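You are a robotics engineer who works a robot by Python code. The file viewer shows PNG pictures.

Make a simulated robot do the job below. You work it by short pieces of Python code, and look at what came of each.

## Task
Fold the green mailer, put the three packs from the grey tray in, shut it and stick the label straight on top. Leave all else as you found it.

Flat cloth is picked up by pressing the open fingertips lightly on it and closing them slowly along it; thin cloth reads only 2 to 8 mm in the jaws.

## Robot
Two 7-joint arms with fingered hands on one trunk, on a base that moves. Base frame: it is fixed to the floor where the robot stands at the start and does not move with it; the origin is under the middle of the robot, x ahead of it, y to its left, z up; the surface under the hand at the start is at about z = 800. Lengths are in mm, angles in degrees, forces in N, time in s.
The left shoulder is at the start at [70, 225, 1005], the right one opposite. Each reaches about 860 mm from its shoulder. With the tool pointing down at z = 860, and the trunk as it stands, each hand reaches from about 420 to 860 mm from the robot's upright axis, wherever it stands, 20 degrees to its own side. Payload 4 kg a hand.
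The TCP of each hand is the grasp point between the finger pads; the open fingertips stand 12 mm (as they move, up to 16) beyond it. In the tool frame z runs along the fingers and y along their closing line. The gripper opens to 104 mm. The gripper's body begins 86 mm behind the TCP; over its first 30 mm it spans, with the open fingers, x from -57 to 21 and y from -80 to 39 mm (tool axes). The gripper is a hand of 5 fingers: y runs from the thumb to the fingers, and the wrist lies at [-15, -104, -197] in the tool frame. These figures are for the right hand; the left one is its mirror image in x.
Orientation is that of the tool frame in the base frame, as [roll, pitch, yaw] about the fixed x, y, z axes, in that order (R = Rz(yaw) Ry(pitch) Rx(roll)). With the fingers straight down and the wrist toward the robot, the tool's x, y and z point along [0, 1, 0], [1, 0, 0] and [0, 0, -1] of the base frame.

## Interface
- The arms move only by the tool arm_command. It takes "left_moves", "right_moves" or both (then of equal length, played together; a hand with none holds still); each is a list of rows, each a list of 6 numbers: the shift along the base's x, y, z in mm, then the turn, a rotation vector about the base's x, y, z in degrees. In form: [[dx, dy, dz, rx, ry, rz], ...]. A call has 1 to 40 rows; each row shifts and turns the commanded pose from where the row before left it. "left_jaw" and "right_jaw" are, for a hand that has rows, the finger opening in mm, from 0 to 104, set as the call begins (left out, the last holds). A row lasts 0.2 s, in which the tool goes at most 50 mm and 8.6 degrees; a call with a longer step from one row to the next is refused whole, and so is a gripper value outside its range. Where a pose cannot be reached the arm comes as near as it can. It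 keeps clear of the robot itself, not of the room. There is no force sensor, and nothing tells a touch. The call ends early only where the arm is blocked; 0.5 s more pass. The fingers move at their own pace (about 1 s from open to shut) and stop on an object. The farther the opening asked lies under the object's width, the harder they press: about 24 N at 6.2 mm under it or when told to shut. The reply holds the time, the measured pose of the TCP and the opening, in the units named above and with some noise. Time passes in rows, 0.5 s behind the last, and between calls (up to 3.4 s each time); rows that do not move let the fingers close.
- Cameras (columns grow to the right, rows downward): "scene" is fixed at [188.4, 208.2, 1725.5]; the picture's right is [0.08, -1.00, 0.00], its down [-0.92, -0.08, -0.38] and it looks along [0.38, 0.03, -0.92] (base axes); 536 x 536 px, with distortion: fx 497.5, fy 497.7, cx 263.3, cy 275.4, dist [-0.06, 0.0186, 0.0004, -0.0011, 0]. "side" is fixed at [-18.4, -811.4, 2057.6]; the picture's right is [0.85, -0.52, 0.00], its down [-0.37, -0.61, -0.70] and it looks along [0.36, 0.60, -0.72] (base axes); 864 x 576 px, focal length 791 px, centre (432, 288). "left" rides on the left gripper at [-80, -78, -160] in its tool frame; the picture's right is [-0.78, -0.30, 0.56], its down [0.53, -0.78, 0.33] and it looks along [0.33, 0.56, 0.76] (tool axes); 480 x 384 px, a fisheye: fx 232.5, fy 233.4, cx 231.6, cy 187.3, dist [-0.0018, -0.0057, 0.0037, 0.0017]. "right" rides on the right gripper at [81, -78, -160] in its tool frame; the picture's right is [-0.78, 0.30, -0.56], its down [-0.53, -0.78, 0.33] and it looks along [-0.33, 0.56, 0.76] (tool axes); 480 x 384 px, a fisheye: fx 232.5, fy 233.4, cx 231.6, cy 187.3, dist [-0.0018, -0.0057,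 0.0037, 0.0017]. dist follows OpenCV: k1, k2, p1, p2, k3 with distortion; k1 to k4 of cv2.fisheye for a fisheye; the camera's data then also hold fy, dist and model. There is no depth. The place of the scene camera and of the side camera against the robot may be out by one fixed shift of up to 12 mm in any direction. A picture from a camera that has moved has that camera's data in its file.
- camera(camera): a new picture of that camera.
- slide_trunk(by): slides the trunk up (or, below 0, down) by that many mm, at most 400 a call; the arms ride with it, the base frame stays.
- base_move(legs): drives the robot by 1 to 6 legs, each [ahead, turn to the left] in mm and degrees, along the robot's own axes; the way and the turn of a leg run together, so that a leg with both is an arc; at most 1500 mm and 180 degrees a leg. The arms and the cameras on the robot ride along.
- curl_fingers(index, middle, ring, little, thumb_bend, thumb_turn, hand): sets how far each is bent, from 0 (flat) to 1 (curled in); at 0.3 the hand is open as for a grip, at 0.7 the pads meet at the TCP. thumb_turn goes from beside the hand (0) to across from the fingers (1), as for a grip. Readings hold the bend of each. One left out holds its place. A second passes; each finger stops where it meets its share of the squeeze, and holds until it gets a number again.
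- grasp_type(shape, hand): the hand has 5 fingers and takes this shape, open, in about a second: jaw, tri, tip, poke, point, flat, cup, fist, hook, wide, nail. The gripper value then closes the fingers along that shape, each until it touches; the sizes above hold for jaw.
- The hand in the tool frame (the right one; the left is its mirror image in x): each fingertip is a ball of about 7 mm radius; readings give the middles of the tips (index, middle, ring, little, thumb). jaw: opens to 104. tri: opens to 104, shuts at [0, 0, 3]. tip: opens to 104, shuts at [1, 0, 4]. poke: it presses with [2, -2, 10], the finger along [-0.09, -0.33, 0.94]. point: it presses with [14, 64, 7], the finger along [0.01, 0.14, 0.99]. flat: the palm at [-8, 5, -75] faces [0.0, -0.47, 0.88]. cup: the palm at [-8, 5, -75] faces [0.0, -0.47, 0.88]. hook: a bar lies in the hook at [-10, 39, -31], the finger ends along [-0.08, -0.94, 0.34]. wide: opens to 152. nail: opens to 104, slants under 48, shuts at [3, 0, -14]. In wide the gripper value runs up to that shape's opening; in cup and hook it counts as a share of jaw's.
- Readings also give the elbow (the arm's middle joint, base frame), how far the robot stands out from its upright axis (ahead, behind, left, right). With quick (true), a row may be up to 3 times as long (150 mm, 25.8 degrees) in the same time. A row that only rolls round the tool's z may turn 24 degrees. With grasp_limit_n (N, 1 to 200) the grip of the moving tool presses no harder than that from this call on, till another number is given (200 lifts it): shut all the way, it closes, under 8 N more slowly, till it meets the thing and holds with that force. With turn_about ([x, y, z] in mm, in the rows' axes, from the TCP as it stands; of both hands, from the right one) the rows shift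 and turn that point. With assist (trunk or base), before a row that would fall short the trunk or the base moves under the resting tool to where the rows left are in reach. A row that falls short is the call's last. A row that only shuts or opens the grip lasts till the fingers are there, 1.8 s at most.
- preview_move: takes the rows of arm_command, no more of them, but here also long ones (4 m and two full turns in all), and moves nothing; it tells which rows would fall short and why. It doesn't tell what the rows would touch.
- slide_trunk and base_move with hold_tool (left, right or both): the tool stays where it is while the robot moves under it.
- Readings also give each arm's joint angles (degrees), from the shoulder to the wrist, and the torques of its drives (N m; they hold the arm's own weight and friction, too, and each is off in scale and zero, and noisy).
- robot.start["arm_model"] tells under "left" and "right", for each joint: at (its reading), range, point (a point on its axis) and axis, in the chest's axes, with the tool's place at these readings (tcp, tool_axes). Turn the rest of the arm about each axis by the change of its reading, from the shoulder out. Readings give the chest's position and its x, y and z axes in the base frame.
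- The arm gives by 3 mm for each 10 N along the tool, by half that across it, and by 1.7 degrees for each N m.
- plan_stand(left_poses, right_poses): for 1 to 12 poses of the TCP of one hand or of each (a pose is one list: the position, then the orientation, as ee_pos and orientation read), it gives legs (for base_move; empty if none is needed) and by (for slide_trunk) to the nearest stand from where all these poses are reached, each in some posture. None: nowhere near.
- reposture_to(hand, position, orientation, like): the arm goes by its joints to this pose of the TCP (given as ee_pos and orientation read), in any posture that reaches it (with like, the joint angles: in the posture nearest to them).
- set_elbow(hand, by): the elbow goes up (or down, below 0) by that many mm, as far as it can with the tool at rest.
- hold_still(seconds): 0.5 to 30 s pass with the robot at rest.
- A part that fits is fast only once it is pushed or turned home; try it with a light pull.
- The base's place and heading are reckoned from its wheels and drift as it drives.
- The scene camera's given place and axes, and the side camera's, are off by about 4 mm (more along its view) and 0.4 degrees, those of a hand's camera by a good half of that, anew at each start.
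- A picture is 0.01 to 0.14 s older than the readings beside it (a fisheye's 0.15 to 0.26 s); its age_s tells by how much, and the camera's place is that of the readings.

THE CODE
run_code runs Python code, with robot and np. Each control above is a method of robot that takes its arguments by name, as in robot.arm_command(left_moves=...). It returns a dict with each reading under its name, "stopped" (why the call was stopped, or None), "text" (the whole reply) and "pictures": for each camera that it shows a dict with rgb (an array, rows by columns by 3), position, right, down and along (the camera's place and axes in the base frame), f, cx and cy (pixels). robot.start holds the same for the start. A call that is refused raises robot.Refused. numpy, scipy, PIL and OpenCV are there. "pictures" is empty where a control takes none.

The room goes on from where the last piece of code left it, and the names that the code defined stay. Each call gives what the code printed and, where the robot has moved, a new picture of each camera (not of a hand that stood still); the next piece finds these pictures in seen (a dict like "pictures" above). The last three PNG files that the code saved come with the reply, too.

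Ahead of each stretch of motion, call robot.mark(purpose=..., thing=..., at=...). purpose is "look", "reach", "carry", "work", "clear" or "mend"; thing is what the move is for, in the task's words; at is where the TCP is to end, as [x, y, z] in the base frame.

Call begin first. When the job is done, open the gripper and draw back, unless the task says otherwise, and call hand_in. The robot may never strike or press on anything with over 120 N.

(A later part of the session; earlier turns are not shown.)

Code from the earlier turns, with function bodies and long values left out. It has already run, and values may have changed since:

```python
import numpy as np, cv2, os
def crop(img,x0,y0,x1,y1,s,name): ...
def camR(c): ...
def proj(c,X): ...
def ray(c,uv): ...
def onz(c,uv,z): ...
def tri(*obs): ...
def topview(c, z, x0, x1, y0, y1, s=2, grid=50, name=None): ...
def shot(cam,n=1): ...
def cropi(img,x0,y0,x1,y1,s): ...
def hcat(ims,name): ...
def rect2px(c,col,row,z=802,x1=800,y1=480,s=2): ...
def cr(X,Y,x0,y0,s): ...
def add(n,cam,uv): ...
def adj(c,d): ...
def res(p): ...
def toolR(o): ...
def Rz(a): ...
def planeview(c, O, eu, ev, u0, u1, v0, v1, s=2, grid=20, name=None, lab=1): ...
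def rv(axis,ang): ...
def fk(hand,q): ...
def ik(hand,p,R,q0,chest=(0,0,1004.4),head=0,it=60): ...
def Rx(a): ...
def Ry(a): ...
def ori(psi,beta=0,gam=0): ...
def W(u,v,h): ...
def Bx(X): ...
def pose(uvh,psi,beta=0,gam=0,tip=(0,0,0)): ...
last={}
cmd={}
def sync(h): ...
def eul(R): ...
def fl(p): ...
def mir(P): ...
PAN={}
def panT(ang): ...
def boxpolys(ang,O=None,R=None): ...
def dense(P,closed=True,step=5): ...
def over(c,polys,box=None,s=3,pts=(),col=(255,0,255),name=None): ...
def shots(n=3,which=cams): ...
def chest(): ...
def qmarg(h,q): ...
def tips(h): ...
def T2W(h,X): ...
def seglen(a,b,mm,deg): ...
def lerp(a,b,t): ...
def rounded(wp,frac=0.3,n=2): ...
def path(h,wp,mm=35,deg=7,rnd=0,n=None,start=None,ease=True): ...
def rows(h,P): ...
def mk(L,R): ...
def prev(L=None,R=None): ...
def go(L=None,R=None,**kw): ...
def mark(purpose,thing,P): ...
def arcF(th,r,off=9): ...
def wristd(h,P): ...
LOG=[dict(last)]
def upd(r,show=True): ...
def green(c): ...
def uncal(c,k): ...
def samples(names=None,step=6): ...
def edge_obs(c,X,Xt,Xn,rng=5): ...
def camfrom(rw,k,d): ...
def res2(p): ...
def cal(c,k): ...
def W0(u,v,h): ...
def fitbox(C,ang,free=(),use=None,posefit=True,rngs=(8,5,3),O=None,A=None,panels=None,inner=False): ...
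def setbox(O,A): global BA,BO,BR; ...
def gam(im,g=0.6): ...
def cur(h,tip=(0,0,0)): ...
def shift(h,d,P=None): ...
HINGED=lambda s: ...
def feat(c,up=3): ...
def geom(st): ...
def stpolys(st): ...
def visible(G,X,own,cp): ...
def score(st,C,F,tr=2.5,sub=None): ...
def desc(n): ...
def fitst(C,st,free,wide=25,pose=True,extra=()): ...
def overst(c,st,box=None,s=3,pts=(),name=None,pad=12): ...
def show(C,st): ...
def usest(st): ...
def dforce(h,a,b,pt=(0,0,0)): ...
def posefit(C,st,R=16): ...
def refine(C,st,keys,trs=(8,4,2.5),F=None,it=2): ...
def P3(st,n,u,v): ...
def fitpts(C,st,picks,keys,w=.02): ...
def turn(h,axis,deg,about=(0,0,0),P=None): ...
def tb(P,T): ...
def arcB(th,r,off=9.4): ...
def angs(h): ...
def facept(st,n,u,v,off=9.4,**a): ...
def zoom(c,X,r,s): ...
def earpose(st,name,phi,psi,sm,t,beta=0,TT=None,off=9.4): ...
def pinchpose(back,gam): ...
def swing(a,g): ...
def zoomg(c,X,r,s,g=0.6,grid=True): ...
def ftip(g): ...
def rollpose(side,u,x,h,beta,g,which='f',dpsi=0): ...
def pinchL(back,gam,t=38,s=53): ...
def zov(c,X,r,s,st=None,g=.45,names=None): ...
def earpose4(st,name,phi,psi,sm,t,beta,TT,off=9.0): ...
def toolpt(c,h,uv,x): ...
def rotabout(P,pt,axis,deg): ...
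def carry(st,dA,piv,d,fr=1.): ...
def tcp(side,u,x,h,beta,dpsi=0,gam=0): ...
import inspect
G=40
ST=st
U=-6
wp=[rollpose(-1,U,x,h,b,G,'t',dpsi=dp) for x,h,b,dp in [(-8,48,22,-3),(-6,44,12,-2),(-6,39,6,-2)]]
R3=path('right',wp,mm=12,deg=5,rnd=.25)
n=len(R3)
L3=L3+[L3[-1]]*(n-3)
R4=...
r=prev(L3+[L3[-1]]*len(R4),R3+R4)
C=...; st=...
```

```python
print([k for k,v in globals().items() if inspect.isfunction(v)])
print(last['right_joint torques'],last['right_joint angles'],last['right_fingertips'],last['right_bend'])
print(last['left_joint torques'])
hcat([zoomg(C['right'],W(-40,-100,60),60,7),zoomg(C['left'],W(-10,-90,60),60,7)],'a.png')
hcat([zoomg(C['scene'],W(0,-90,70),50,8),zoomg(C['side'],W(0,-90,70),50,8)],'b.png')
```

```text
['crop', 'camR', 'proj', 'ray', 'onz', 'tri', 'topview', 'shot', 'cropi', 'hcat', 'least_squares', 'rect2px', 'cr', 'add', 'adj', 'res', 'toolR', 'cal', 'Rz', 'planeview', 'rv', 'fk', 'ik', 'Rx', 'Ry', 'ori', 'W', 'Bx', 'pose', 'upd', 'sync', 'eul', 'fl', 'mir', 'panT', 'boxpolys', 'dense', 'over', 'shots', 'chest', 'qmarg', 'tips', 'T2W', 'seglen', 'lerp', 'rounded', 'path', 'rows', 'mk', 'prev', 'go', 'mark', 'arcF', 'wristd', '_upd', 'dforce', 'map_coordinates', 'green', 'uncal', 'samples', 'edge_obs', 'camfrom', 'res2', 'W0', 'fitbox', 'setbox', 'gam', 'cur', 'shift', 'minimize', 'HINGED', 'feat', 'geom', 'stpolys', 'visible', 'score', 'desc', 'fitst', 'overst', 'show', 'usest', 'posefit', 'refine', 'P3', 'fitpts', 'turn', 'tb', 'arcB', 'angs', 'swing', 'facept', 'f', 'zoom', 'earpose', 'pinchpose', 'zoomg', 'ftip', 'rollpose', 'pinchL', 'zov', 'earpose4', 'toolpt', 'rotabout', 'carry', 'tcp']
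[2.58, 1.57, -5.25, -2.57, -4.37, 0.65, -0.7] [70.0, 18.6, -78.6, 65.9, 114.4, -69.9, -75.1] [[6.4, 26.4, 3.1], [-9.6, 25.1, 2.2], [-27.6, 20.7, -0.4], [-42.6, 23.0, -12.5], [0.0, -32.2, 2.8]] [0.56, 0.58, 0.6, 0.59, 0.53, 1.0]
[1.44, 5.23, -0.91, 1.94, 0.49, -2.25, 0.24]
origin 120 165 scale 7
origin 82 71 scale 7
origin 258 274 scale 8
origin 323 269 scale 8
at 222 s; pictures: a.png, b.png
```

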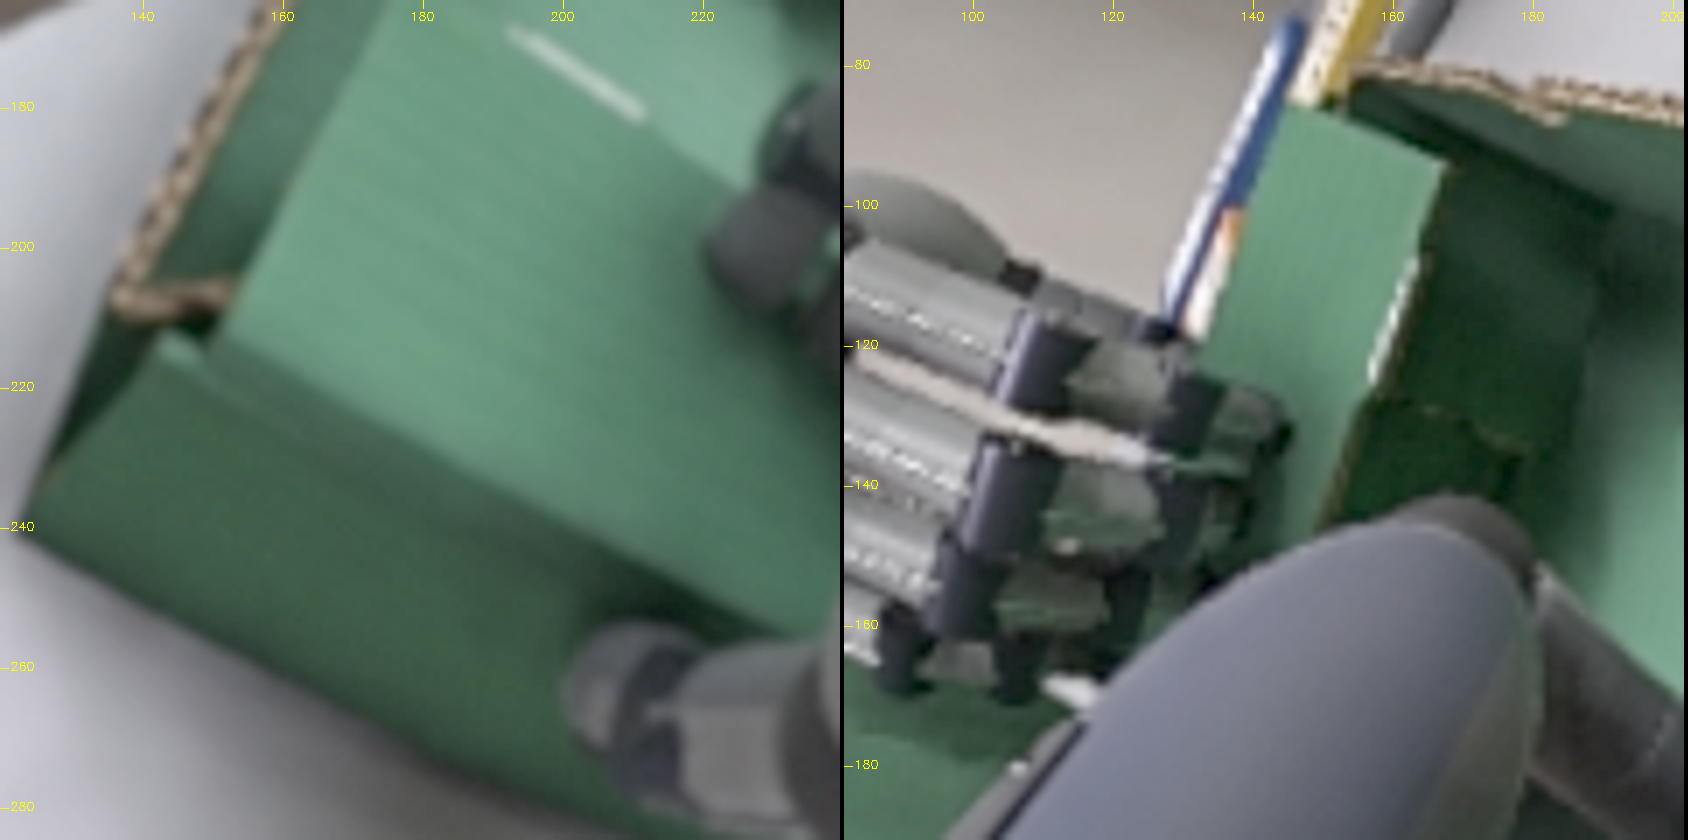

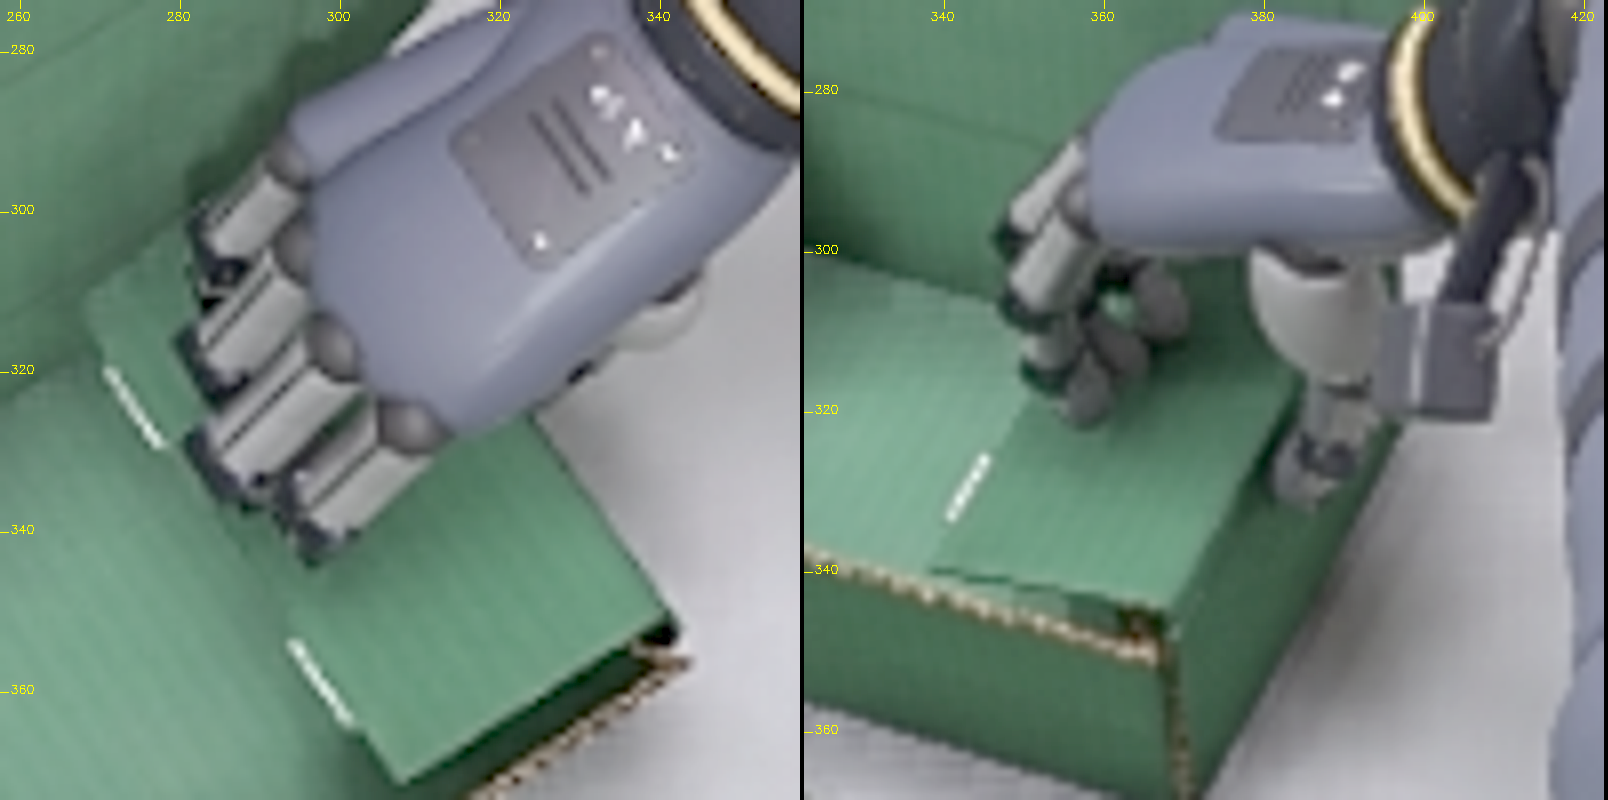

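```python
print(dforce('right',LOG[-2],LOG[-1],(0,26,3)),dforce('left',LOG[-2],LOG[-1]))
print(dforce('right',LOG[-3],LOG[-2],(0,26,3)))
print([ (l['time_s'],l['right_joint torques']) for l in LOG[-3:]])
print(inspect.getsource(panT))
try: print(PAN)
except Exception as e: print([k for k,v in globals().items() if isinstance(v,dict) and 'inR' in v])
```

```text
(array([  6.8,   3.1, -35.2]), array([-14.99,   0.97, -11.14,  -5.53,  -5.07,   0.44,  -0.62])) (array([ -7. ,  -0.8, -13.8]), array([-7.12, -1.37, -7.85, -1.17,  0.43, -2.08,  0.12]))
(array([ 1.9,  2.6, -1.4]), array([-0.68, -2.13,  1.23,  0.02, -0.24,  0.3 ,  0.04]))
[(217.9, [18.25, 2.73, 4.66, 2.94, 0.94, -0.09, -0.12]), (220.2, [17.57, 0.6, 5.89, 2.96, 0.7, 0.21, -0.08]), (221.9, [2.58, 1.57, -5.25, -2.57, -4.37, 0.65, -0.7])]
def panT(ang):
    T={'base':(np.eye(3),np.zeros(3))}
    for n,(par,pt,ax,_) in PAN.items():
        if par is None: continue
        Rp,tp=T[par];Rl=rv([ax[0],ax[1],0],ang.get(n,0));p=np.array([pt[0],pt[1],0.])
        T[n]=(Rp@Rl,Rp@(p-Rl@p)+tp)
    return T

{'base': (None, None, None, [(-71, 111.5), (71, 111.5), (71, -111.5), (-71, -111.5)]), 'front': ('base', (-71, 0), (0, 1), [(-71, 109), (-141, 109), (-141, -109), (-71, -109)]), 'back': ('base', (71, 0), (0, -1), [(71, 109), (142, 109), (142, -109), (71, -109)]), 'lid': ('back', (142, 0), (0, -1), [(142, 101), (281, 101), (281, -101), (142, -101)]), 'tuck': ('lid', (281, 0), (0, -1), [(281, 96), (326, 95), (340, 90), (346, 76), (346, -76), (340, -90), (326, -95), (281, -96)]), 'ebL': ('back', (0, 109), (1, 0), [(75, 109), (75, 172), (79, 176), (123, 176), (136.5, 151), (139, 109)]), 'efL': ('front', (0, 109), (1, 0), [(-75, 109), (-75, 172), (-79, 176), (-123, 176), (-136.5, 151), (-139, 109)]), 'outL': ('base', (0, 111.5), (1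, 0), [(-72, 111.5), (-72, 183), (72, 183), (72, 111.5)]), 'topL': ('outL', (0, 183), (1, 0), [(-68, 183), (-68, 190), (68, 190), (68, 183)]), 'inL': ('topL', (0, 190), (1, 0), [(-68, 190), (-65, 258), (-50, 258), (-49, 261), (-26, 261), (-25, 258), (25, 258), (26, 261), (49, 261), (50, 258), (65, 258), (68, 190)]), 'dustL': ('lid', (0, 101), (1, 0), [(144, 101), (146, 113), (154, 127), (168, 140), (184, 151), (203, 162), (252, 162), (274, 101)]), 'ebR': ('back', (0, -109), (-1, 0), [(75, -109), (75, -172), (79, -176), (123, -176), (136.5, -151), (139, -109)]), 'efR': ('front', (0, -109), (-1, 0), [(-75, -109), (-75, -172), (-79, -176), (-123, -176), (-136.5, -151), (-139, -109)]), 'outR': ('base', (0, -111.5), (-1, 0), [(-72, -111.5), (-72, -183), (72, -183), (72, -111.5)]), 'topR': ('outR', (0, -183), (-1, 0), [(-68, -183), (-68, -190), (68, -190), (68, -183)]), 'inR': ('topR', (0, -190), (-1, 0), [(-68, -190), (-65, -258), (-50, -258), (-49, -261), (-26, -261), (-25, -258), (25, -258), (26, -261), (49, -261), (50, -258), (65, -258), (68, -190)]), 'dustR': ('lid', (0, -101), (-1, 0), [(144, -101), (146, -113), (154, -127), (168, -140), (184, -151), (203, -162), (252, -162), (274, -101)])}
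at 222 s; pictures: none, as the robot has not moved
```

```python
picks=[('right','outR',-72,-183,(142.4,212.4)),('right','topR',-68,-190,(151.2,211.6)),('side','inR',-65,-258,(338.3,339.8)),('side','topR',-68,-190,(368,344.8)),
('scene','inR',-65,-258,(307.9,371.3)),('scene','topR',-68,-190,(342.5,351.6)),('scene','inR',65,-258,(268.1,311.6)),('left','inR',-65,-258,(167.6,93.8)),('left','topR',-68,-190,(145.2,85.8)),
('right','base',-71,-111.5,(122.5,241)),('right','front',-141,-109,(136.3,207)),('side','front',-141,-109,(367.2,350.5))]
st=fitpts(C,{**ST,'outR':88,'topR':30,'inR':80,'front':83},picks,['outR','topR','inR','front','x','y'])
st=fitst(C,st,['back','lid','tuck','front'],wide=9,pose=False)
show(C,st)
for n,u,v in [('topR',-68,-183),('topR',-68,-190),('inR',-65,-258),('topR',68,-190),('inR',65,-258),('back',142,-109),('lid',281,-101),('efR',-136.5,-151),('ebR',136.5,-151)]:
    print(n,u,v,np.round(Bx(P3(st,n,u,v)),1))
```

```text
rms 1.09 {'x': 388.7, 'y': 215.2, 'z': 802.4, 'A': 38.2, 'front': 84.8, 'efL': 88.0, 'efR': 86.0, 'pitch': 0.0, 'roll': 0.0, 'back': 91.5, 'lid': 1.5, 'tuck': 0.0, 'outL': 0.0, 'outR': 89.6, 'dustL': 0.0, 'dustR': -2.5, 'ebR': 90.0, 'ebL': 122.0, 'topR': 31.1, 'inR': 75.5}
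{'x': 388.7, 'y': 215.2, 'z': 802.4, 'A': 38.2, 'front': 86.8, 'efL': 88.0, 'efR': 86.0, 'pitch': 0.0, 'roll': 0.0, 'back': 90.0, 'lid': 0.0, 'tuck': 2.0, 'outL': 0.0, 'outR': 89.6, 'dustL': 0.0, 'dustR': -2.5, 'ebR': 90.0, 'ebL': 122.0, 'topR': 31.1, 'inR': 75.5} start-frame [-41.2  63.2  -0. ]
topR -68 -183 [ -69.3 -113.    72. ]
topR -68 -190 [ -69.3 -109.4   78.1]
inR -65 -258 [-66.3 -43.6  58.3]
topR 68 -190 [  67.2 -109.4   78.1]
inR 65 -258 [ 64.2 -43.6  58.3]
back 142 -109 [  70.  -110.7   71.5]
lid 281 -101 [  70.  -102.7  211. ]
efR -136.5 -151 [ -33.3 -113.3   68.2]
ebR 136.5 -151 [  27.4 -110.3   66. ]
at 222 s; pictures: a.png, b.png
```

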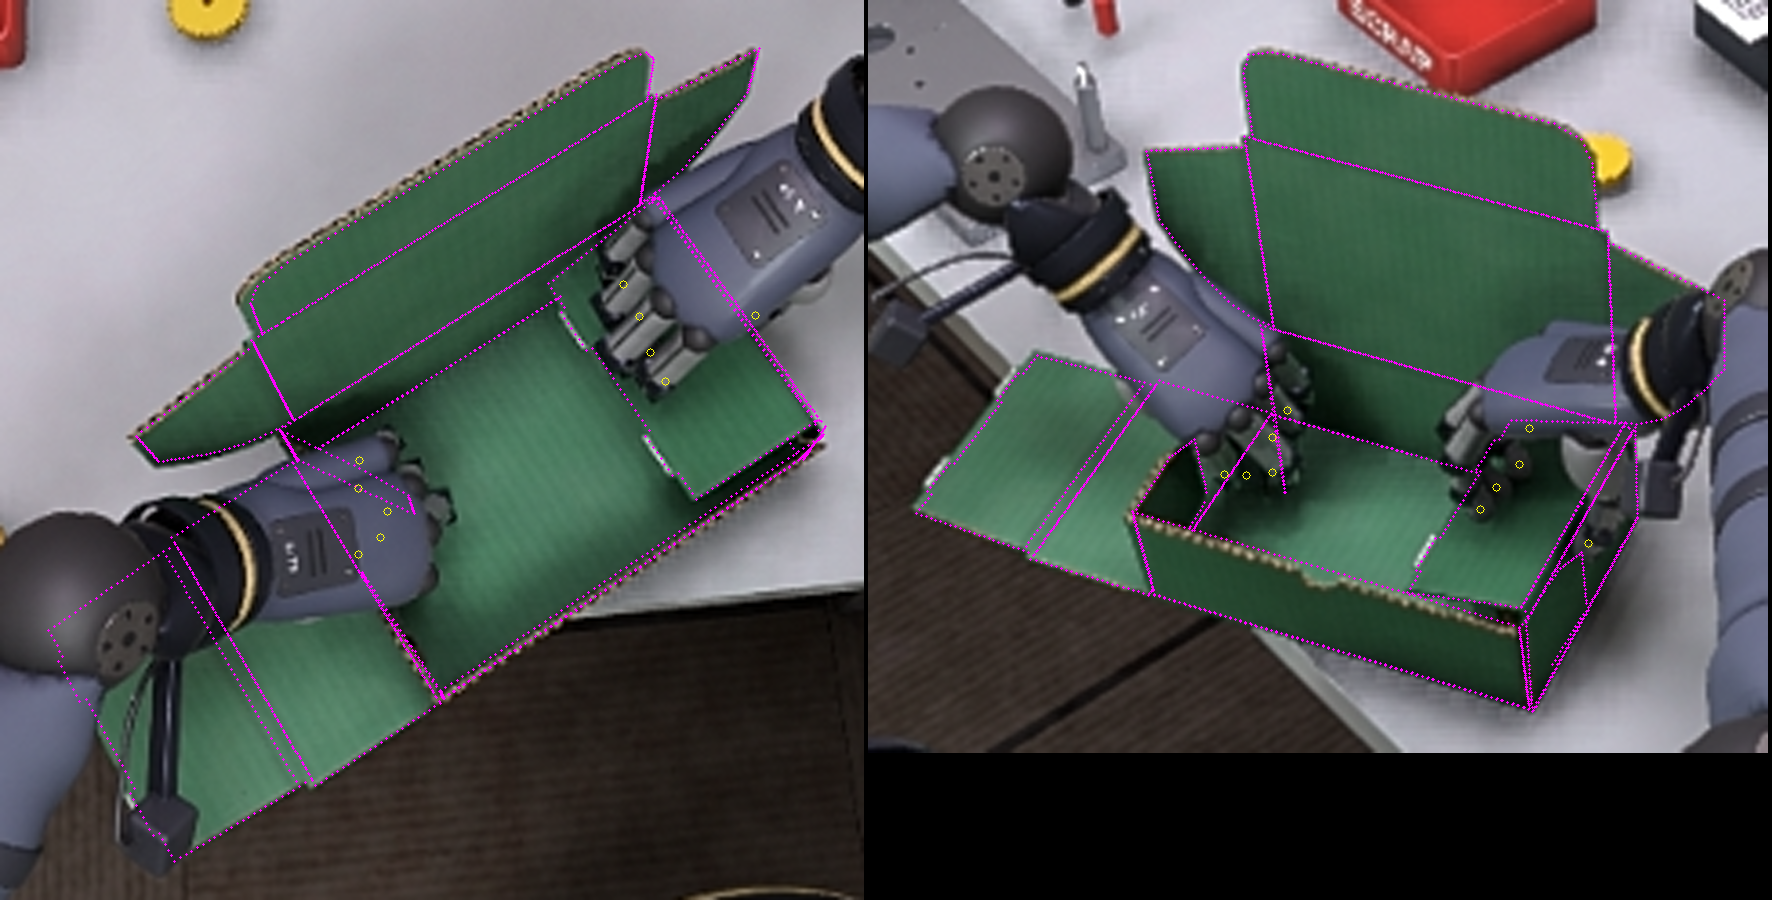

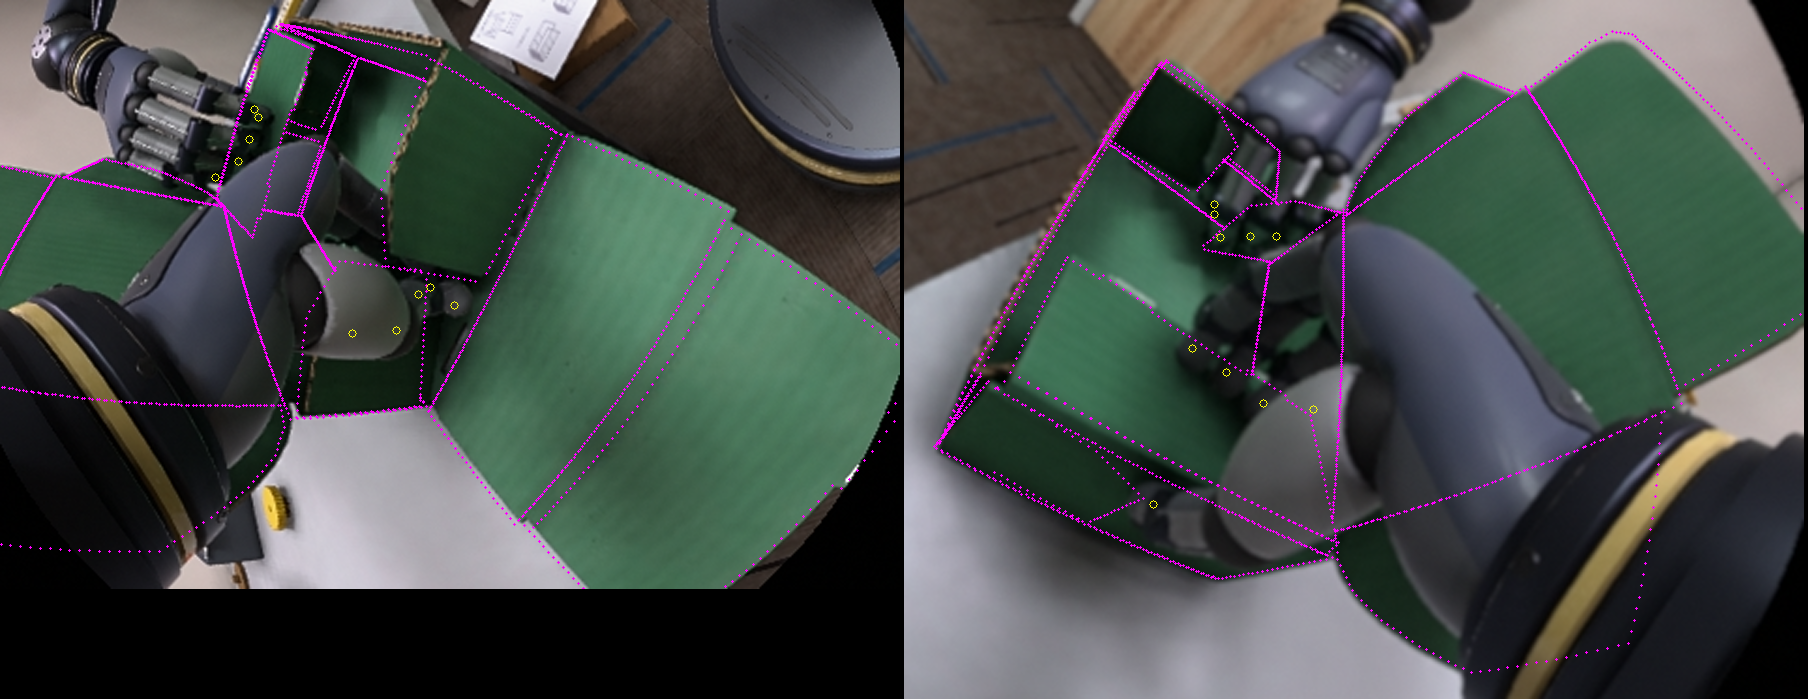

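```python
ST=st;usest(ST)
CL=shots(6,['left'])['left']
def ovz(c,X,r,s,polys,g=.45):
    a=zoomg(c,X,r,s,g);x,y=np.ravel(proj(c,np.array(X)))[:2];x0,y0=int(x-r),int(y-r)
    for P,col in polys:
        q=proj(c,np.array(P));q=(q-np.array([x0,y0])+.5)*s
        cv2.polylines(a,[q.astype(np.int32)],True,col,1)
    return a
pl=[]
for ang,col in [(90,(255,0,255)),(105,(255,255,0)),(120,(0,255,255))]:
    s2={**ST,'efR':ang,'ebR':ang}
    for n in ['efR','ebR']:
        pl.append(([P3(s2,n,u,v) for u,v in PAN[n][3]],col))
hcat([ovz(CL,W(-10,-100,35),40,11,[]),ovz(CL,W(-10,-100,35),40,11,pl)],'a.png')
```

```text
origin 117 93 scale 11
origin 117 93 scale 11
at 222 s; pictures: a.png
```

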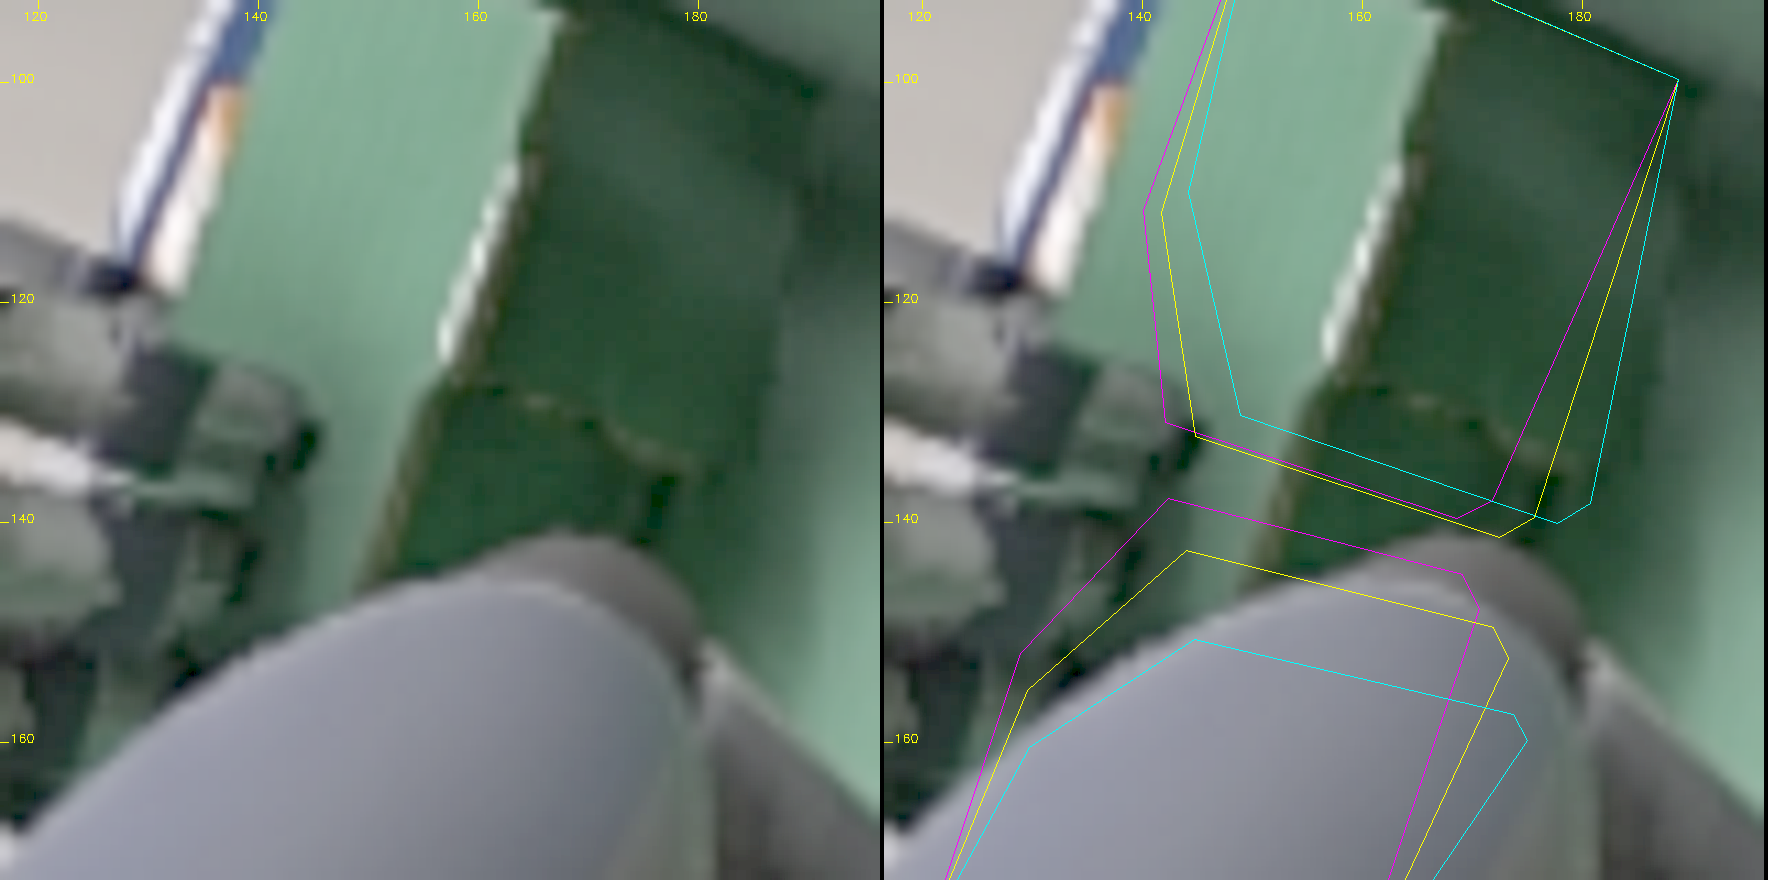

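```python
U=-6
R5=path('right',[rollpose(-1,U,-6,48,15,G,'t',dpsi=-2),rollpose(-1,U,-6,57,33,G,'t',dpsi=-2)],mm=14,deg=7,rnd=.25)
r=prev(None,R5)
if 'short' not in r['text']:
    mark('mend','right side wall of the green mailer',R5)
    go(R=R5)
    print(last['right_finger_gap']);print(np.round([Bx(t) for t in tips('right')]))
    C=shots(3)
    pl=[]
    for ang,col in [(90,(255,0,255)),(120,(0,255,255))]:
        s2={**ST,'efR':ang,'ebR':ang,'front':80}
        for n in ['efR','ebR']:
            pl.append(([P3(s2,n,u,v) for u,v in PAN[n][3]],col))
    hcat([ovz(C['left'],W(-10,-100,45),40,11,pl),ovz(C['right'],W(-40,-100,60),55,8,pl,.6)],'a.png')
```

```text
PREVIEW: every row is in reach
right fingertips at the last pose, as now bent (base frame): [[426.0, 150.0, 893.0], [440.0, 158.0, 893.0], [456.0, 165.0, 893.0], [472.0, 170.0, 904.0], [459.0, 114.0, 861.0]]
t 224.1 stopped None
  left box [ 14.8 100.1  12.4] err(box) [-0.8 -0.5 10.5] [-1.  -0.7 -0.1] gap 0.0 q [ 28.  51. -40. 106.  81. -60. -68.]
  right box [ -5.3 -97.4  78.8] err(box) [0.  1.1 0.6] [-0.1 -0.1  0.1] gap 38.6 q [ 61.  19. -66.  53. 131. -79. -93.]
38.6
[[ -10.  -72.   90.]
 [   6.  -73.   90.]
 [  22.  -75.   93.]
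 [  37.  -81.  105.]
 [  -6. -120.   60.]]
origin 111 90 scale 11
origin 122 168 scale 8
at 224 s; pictures: scene, right, side, a.png
```

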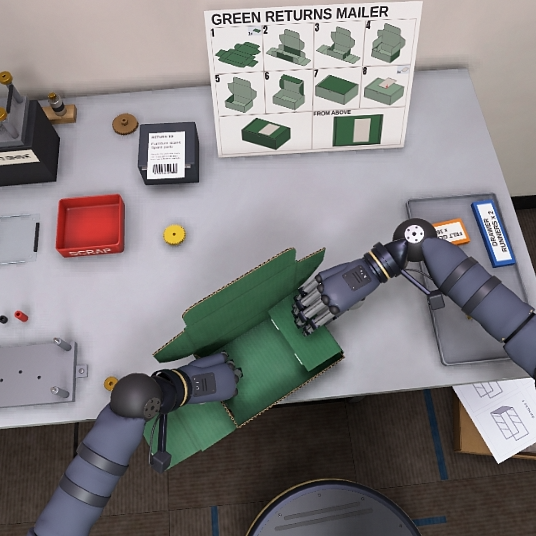

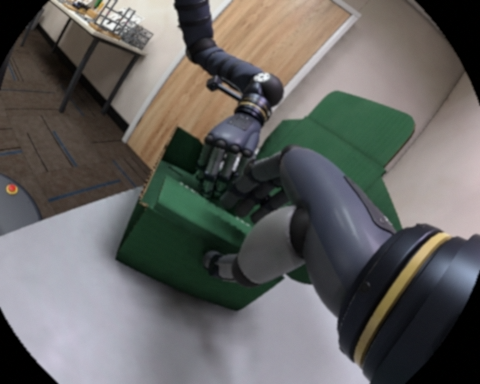

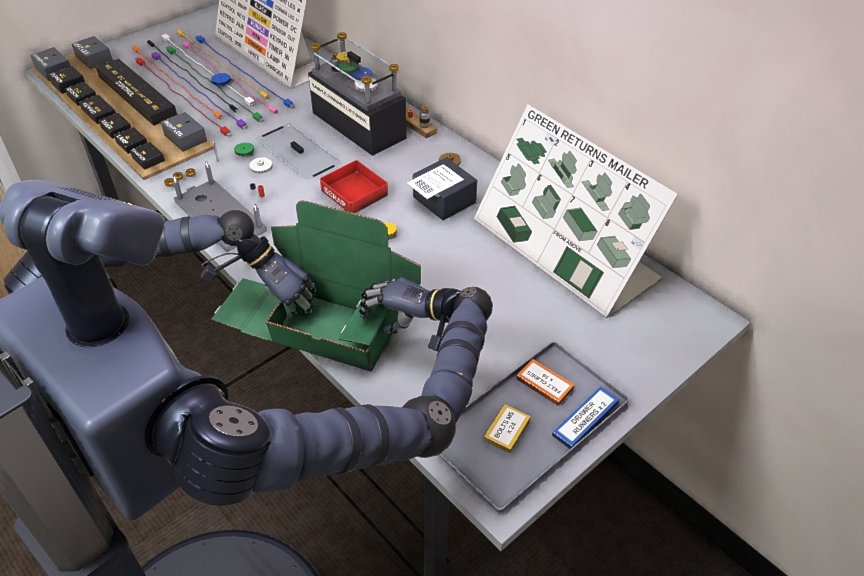

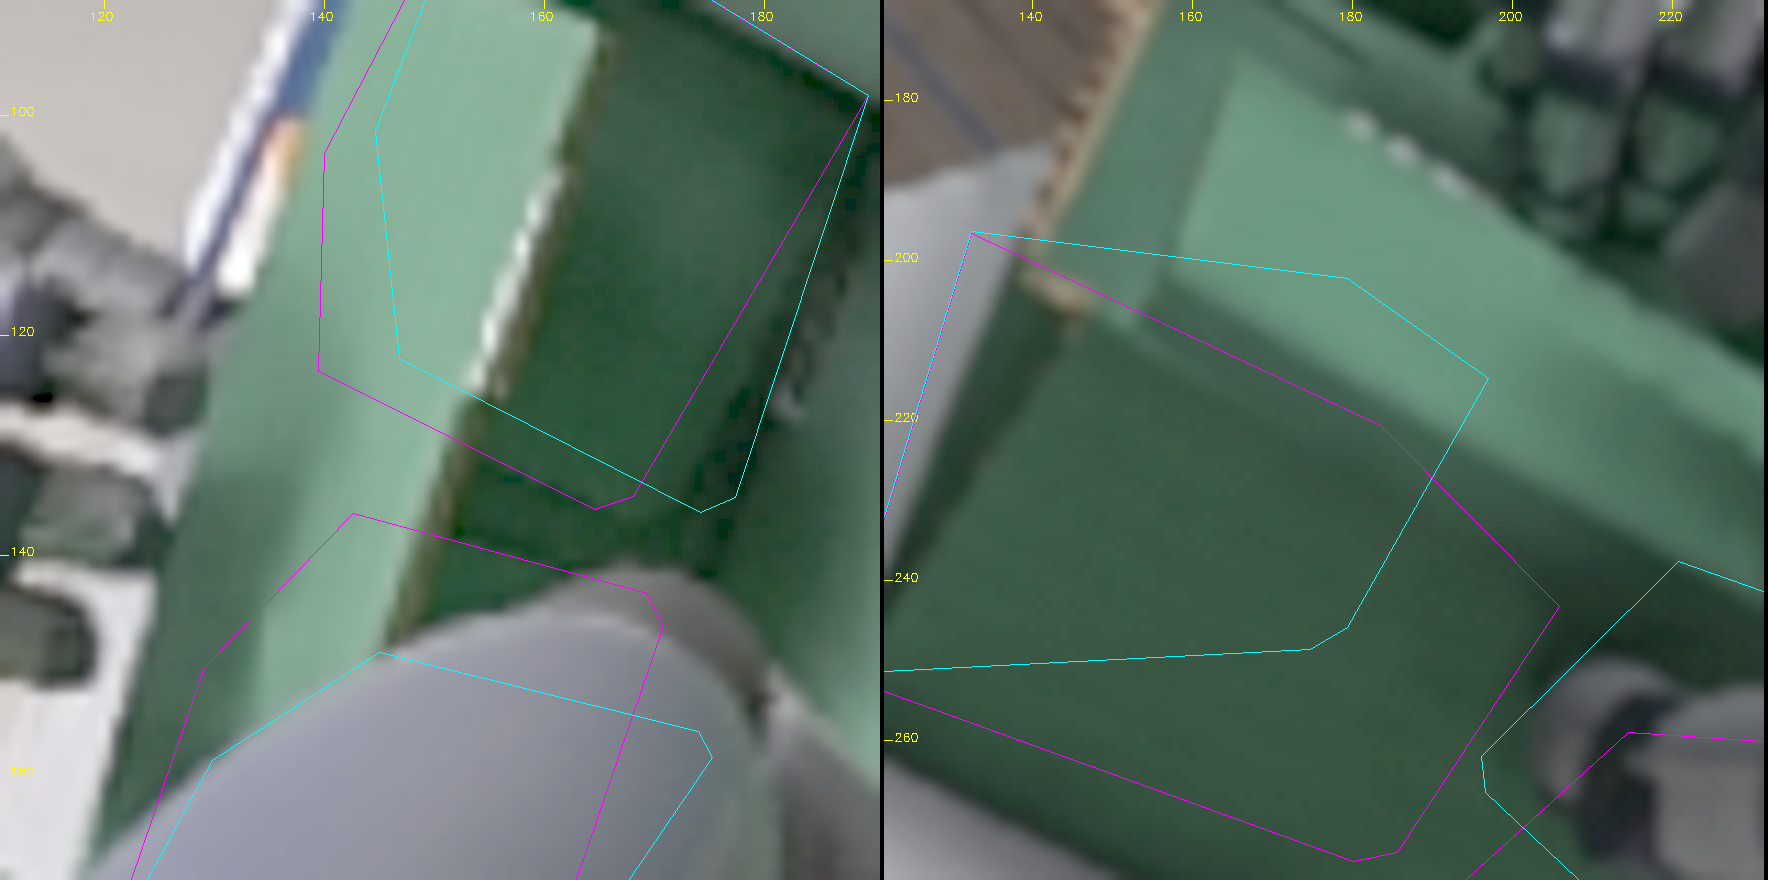

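```python
wp=[rollpose(-1,U,x,h,b,G,'t',dpsi=dp) for x,h,b,dp in [(-6,49,17,-2),(-6,40,7,-2)]]
R3=path('right',wp,mm=12,deg=6,rnd=.25)
r=prev(None,R3)
if 'short' not in r['text']:
    mark('work','right side wall of the green mailer',R3)
    go(R=R3)
    print(last['right_finger_gap'],dforce('right',LOG[-2],LOG[-1],(0,26,3)));print(np.round([Bx(t) for t in tips('right')]))
    C=shots(3)
    hcat([ovz(C['left'],W(-10,-100,45),40,11,[]),ovz(C['right'],W(-40,-100,60),55,8,[],.6)],'a.png')
```

```text
PREVIEW: every row is in reach
right fingertips at the last pose, as now bent (base frame): [[419.0, 159.0, 853.0], [433.0, 169.0, 853.0], [446.0, 178.0, 857.0], [458.0, 187.0, 869.0], [457.0, 118.0, 847.0]]
t 225.8 stopped None
  left box [ 14.9 100.   12.3] err(box) [-0.7 -0.6 10.4] [-1.  -0.7 -0.1] gap 0.0 q [ 28.  51. -40. 106.  81. -60. -67.]
  right box [ -4.1 -90.5  49.5] err(box) [ 1.   0.6 -1.2] [ 0.1 -0.4  0. ] gap 41.1 q [ 69.  18. -80.  65. 114. -69. -76.]
41.1 (array([ 1.8, -0.1, -2.5]), array([-1.35,  0.48,  0.44, -0.86, -0.44,  0.34,  0.02]))
[[  -9.  -63.   49.]
 [   8.  -63.   49.]
 [  24.  -65.   52.]
 [  39.  -64.   66.]
 [  -5. -119.   42.]]
origin 111 90 scale 11
origin 137 156 scale 8
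at 226 s; pictures: scene, right, side, a.png
```

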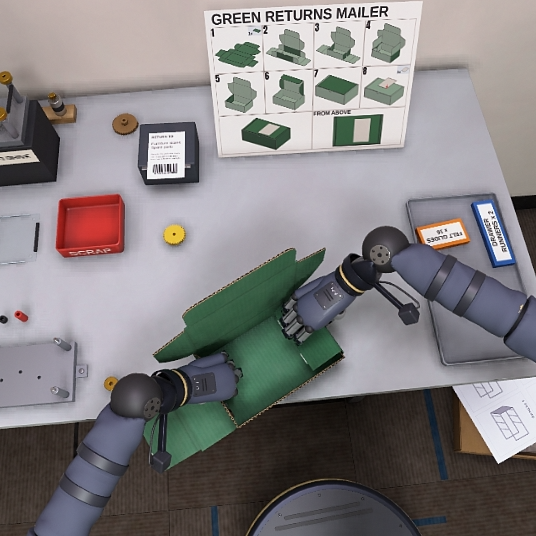

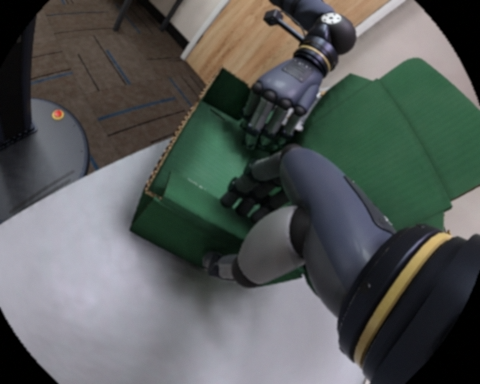

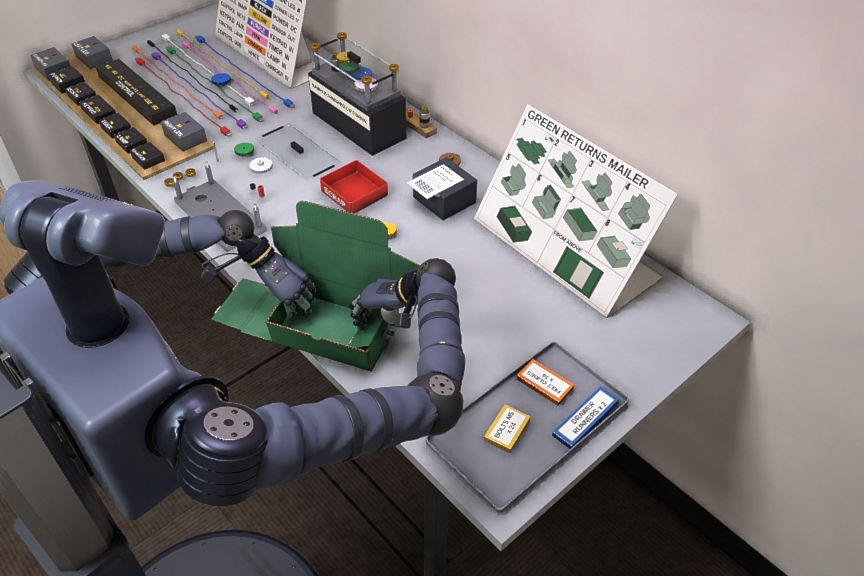

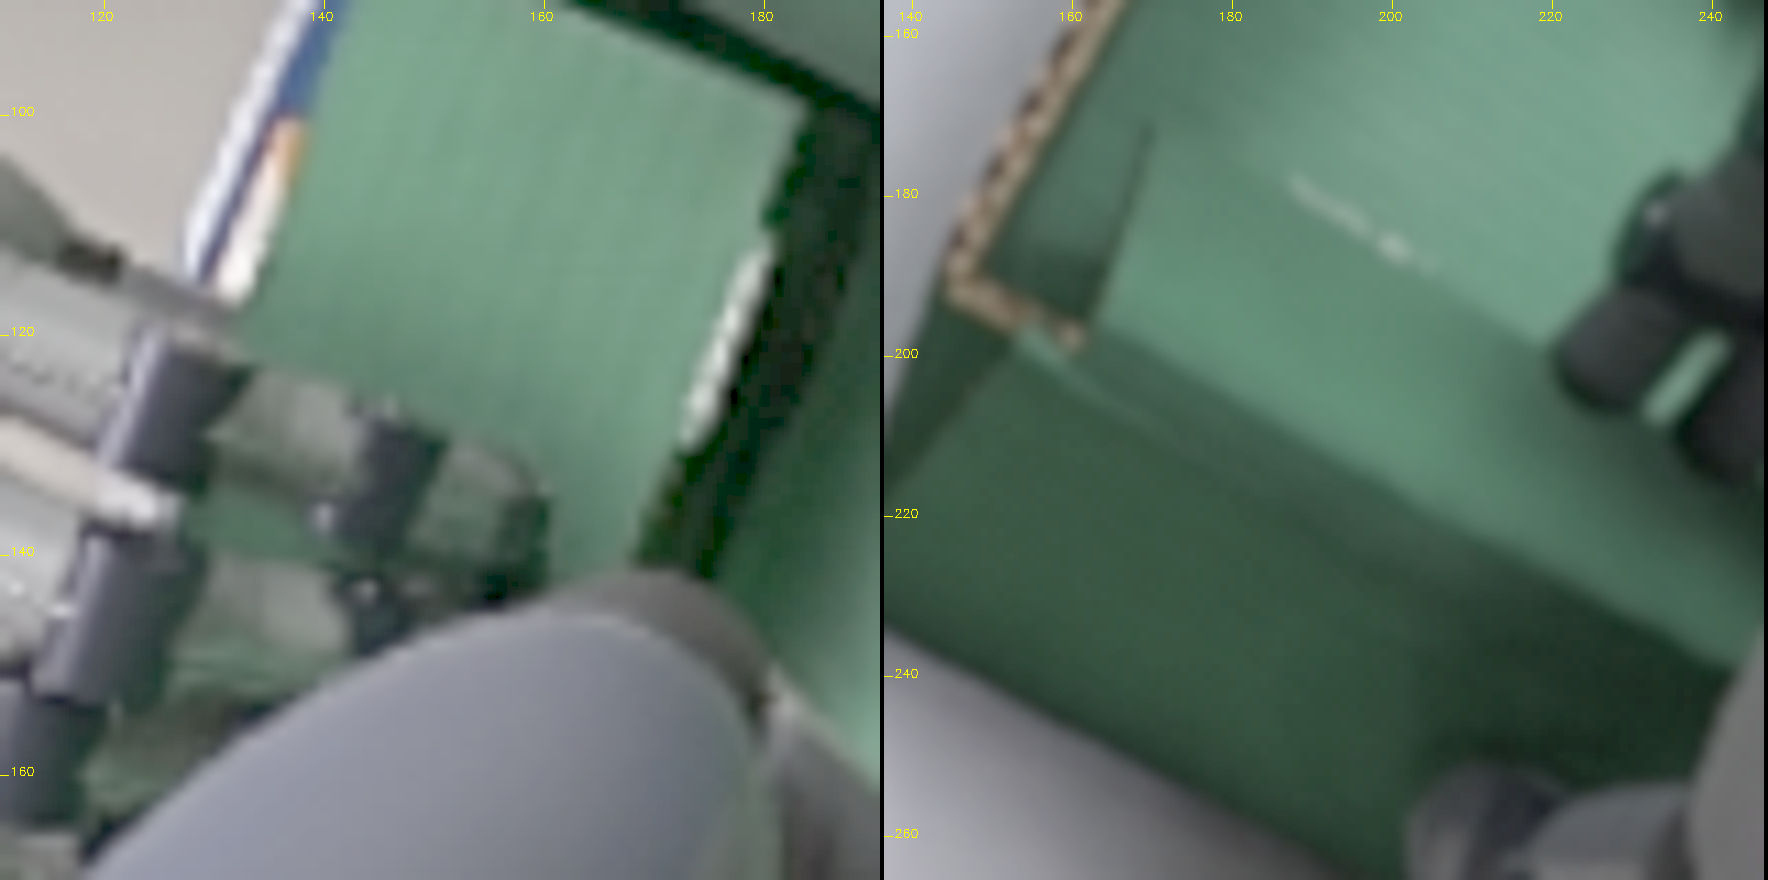

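```python
R4=[rollpose(-1,U,-6,h,b,g,'t',dpsi=-2) for h,b,g in [(38,5,38),(35,3,33),(32,1,28),(29,0,23),(27,-1,19),(25,-2,15),(24,-3,12),(23,-4,10)]]
r=prev(None,R4)
if 'short' not in r['text']:
    mark('work','right side wall of the green mailer',R4)
    go(R=R4,right_jaw=0)
    print(last['right_finger_gap'],last['right_fingertips'],dforce('right',LOG[-3],LOG[-1],(0,0,3)));print(np.round([Bx(t) for t in tips('right')],1))
    C=shots(3)
    hcat([ovz(C['left'],W(-10,-100,35),45,10,[]),ovz(C['right'],W(-30,-105,60),65,7,[],.6)],'a.png')
    hcat([zoomg(C['scene'],W(0,-90,50),50,8),zoomg(C['side'],W(0,-100,50),50,8)],'b.png')
```

```text
PREVIEW: every row is in reach
right fingertips at the last pose, as now bent (base frame): [[428.0, 148.0, 824.0], [441.0, 158.0, 824.0], [454.0, 167.0, 828.0], [465.0, 178.0, 840.0], [465.0, 106.0, 829.0]]
t 227.9 stopped None
  left box [ 14.6 100.6  12.4] err(box) [-1.1 -0.1 10.5] [-1.  -0.9  0.1] gap 0.0 q [ 28.  51. -40. 106.  81. -60. -68.]
  right box [  -6.4 -103.4   32. ] err(box) [-0.9  1.3  4.9] [-0.  -0.4  0. ] gap 23.5 q [ 72.  17. -86.  66. 106. -68. -70.]
23.5 [[6.1, 15.3, 2.7], [-10.9, 17.7, 3.3], [-26.7, 18.7, -0.9], [-43.2, 15.9, -11.6], [-0.1, -14.0, 0.6]] (array([  4.2,   0.3, -11.7]), array([-4.48, -0.09, -2.28, -2.15, -1.34,  0.55, -0.07]))
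[[ -12.   -88.1   28.2]
 [   5.1  -86.3   27.5]
 [  20.9  -85.6   31.8]
 [  37.2  -88.2   42.7]
 [  -6.8 -117.4   32.4]]
origin 110 87 scale 10
origin 152 142 scale 7
origin 258 277 scale 8
origin 328 277 scale 8
at 228 s; pictures: scene, right, side, a.png, b.png
```

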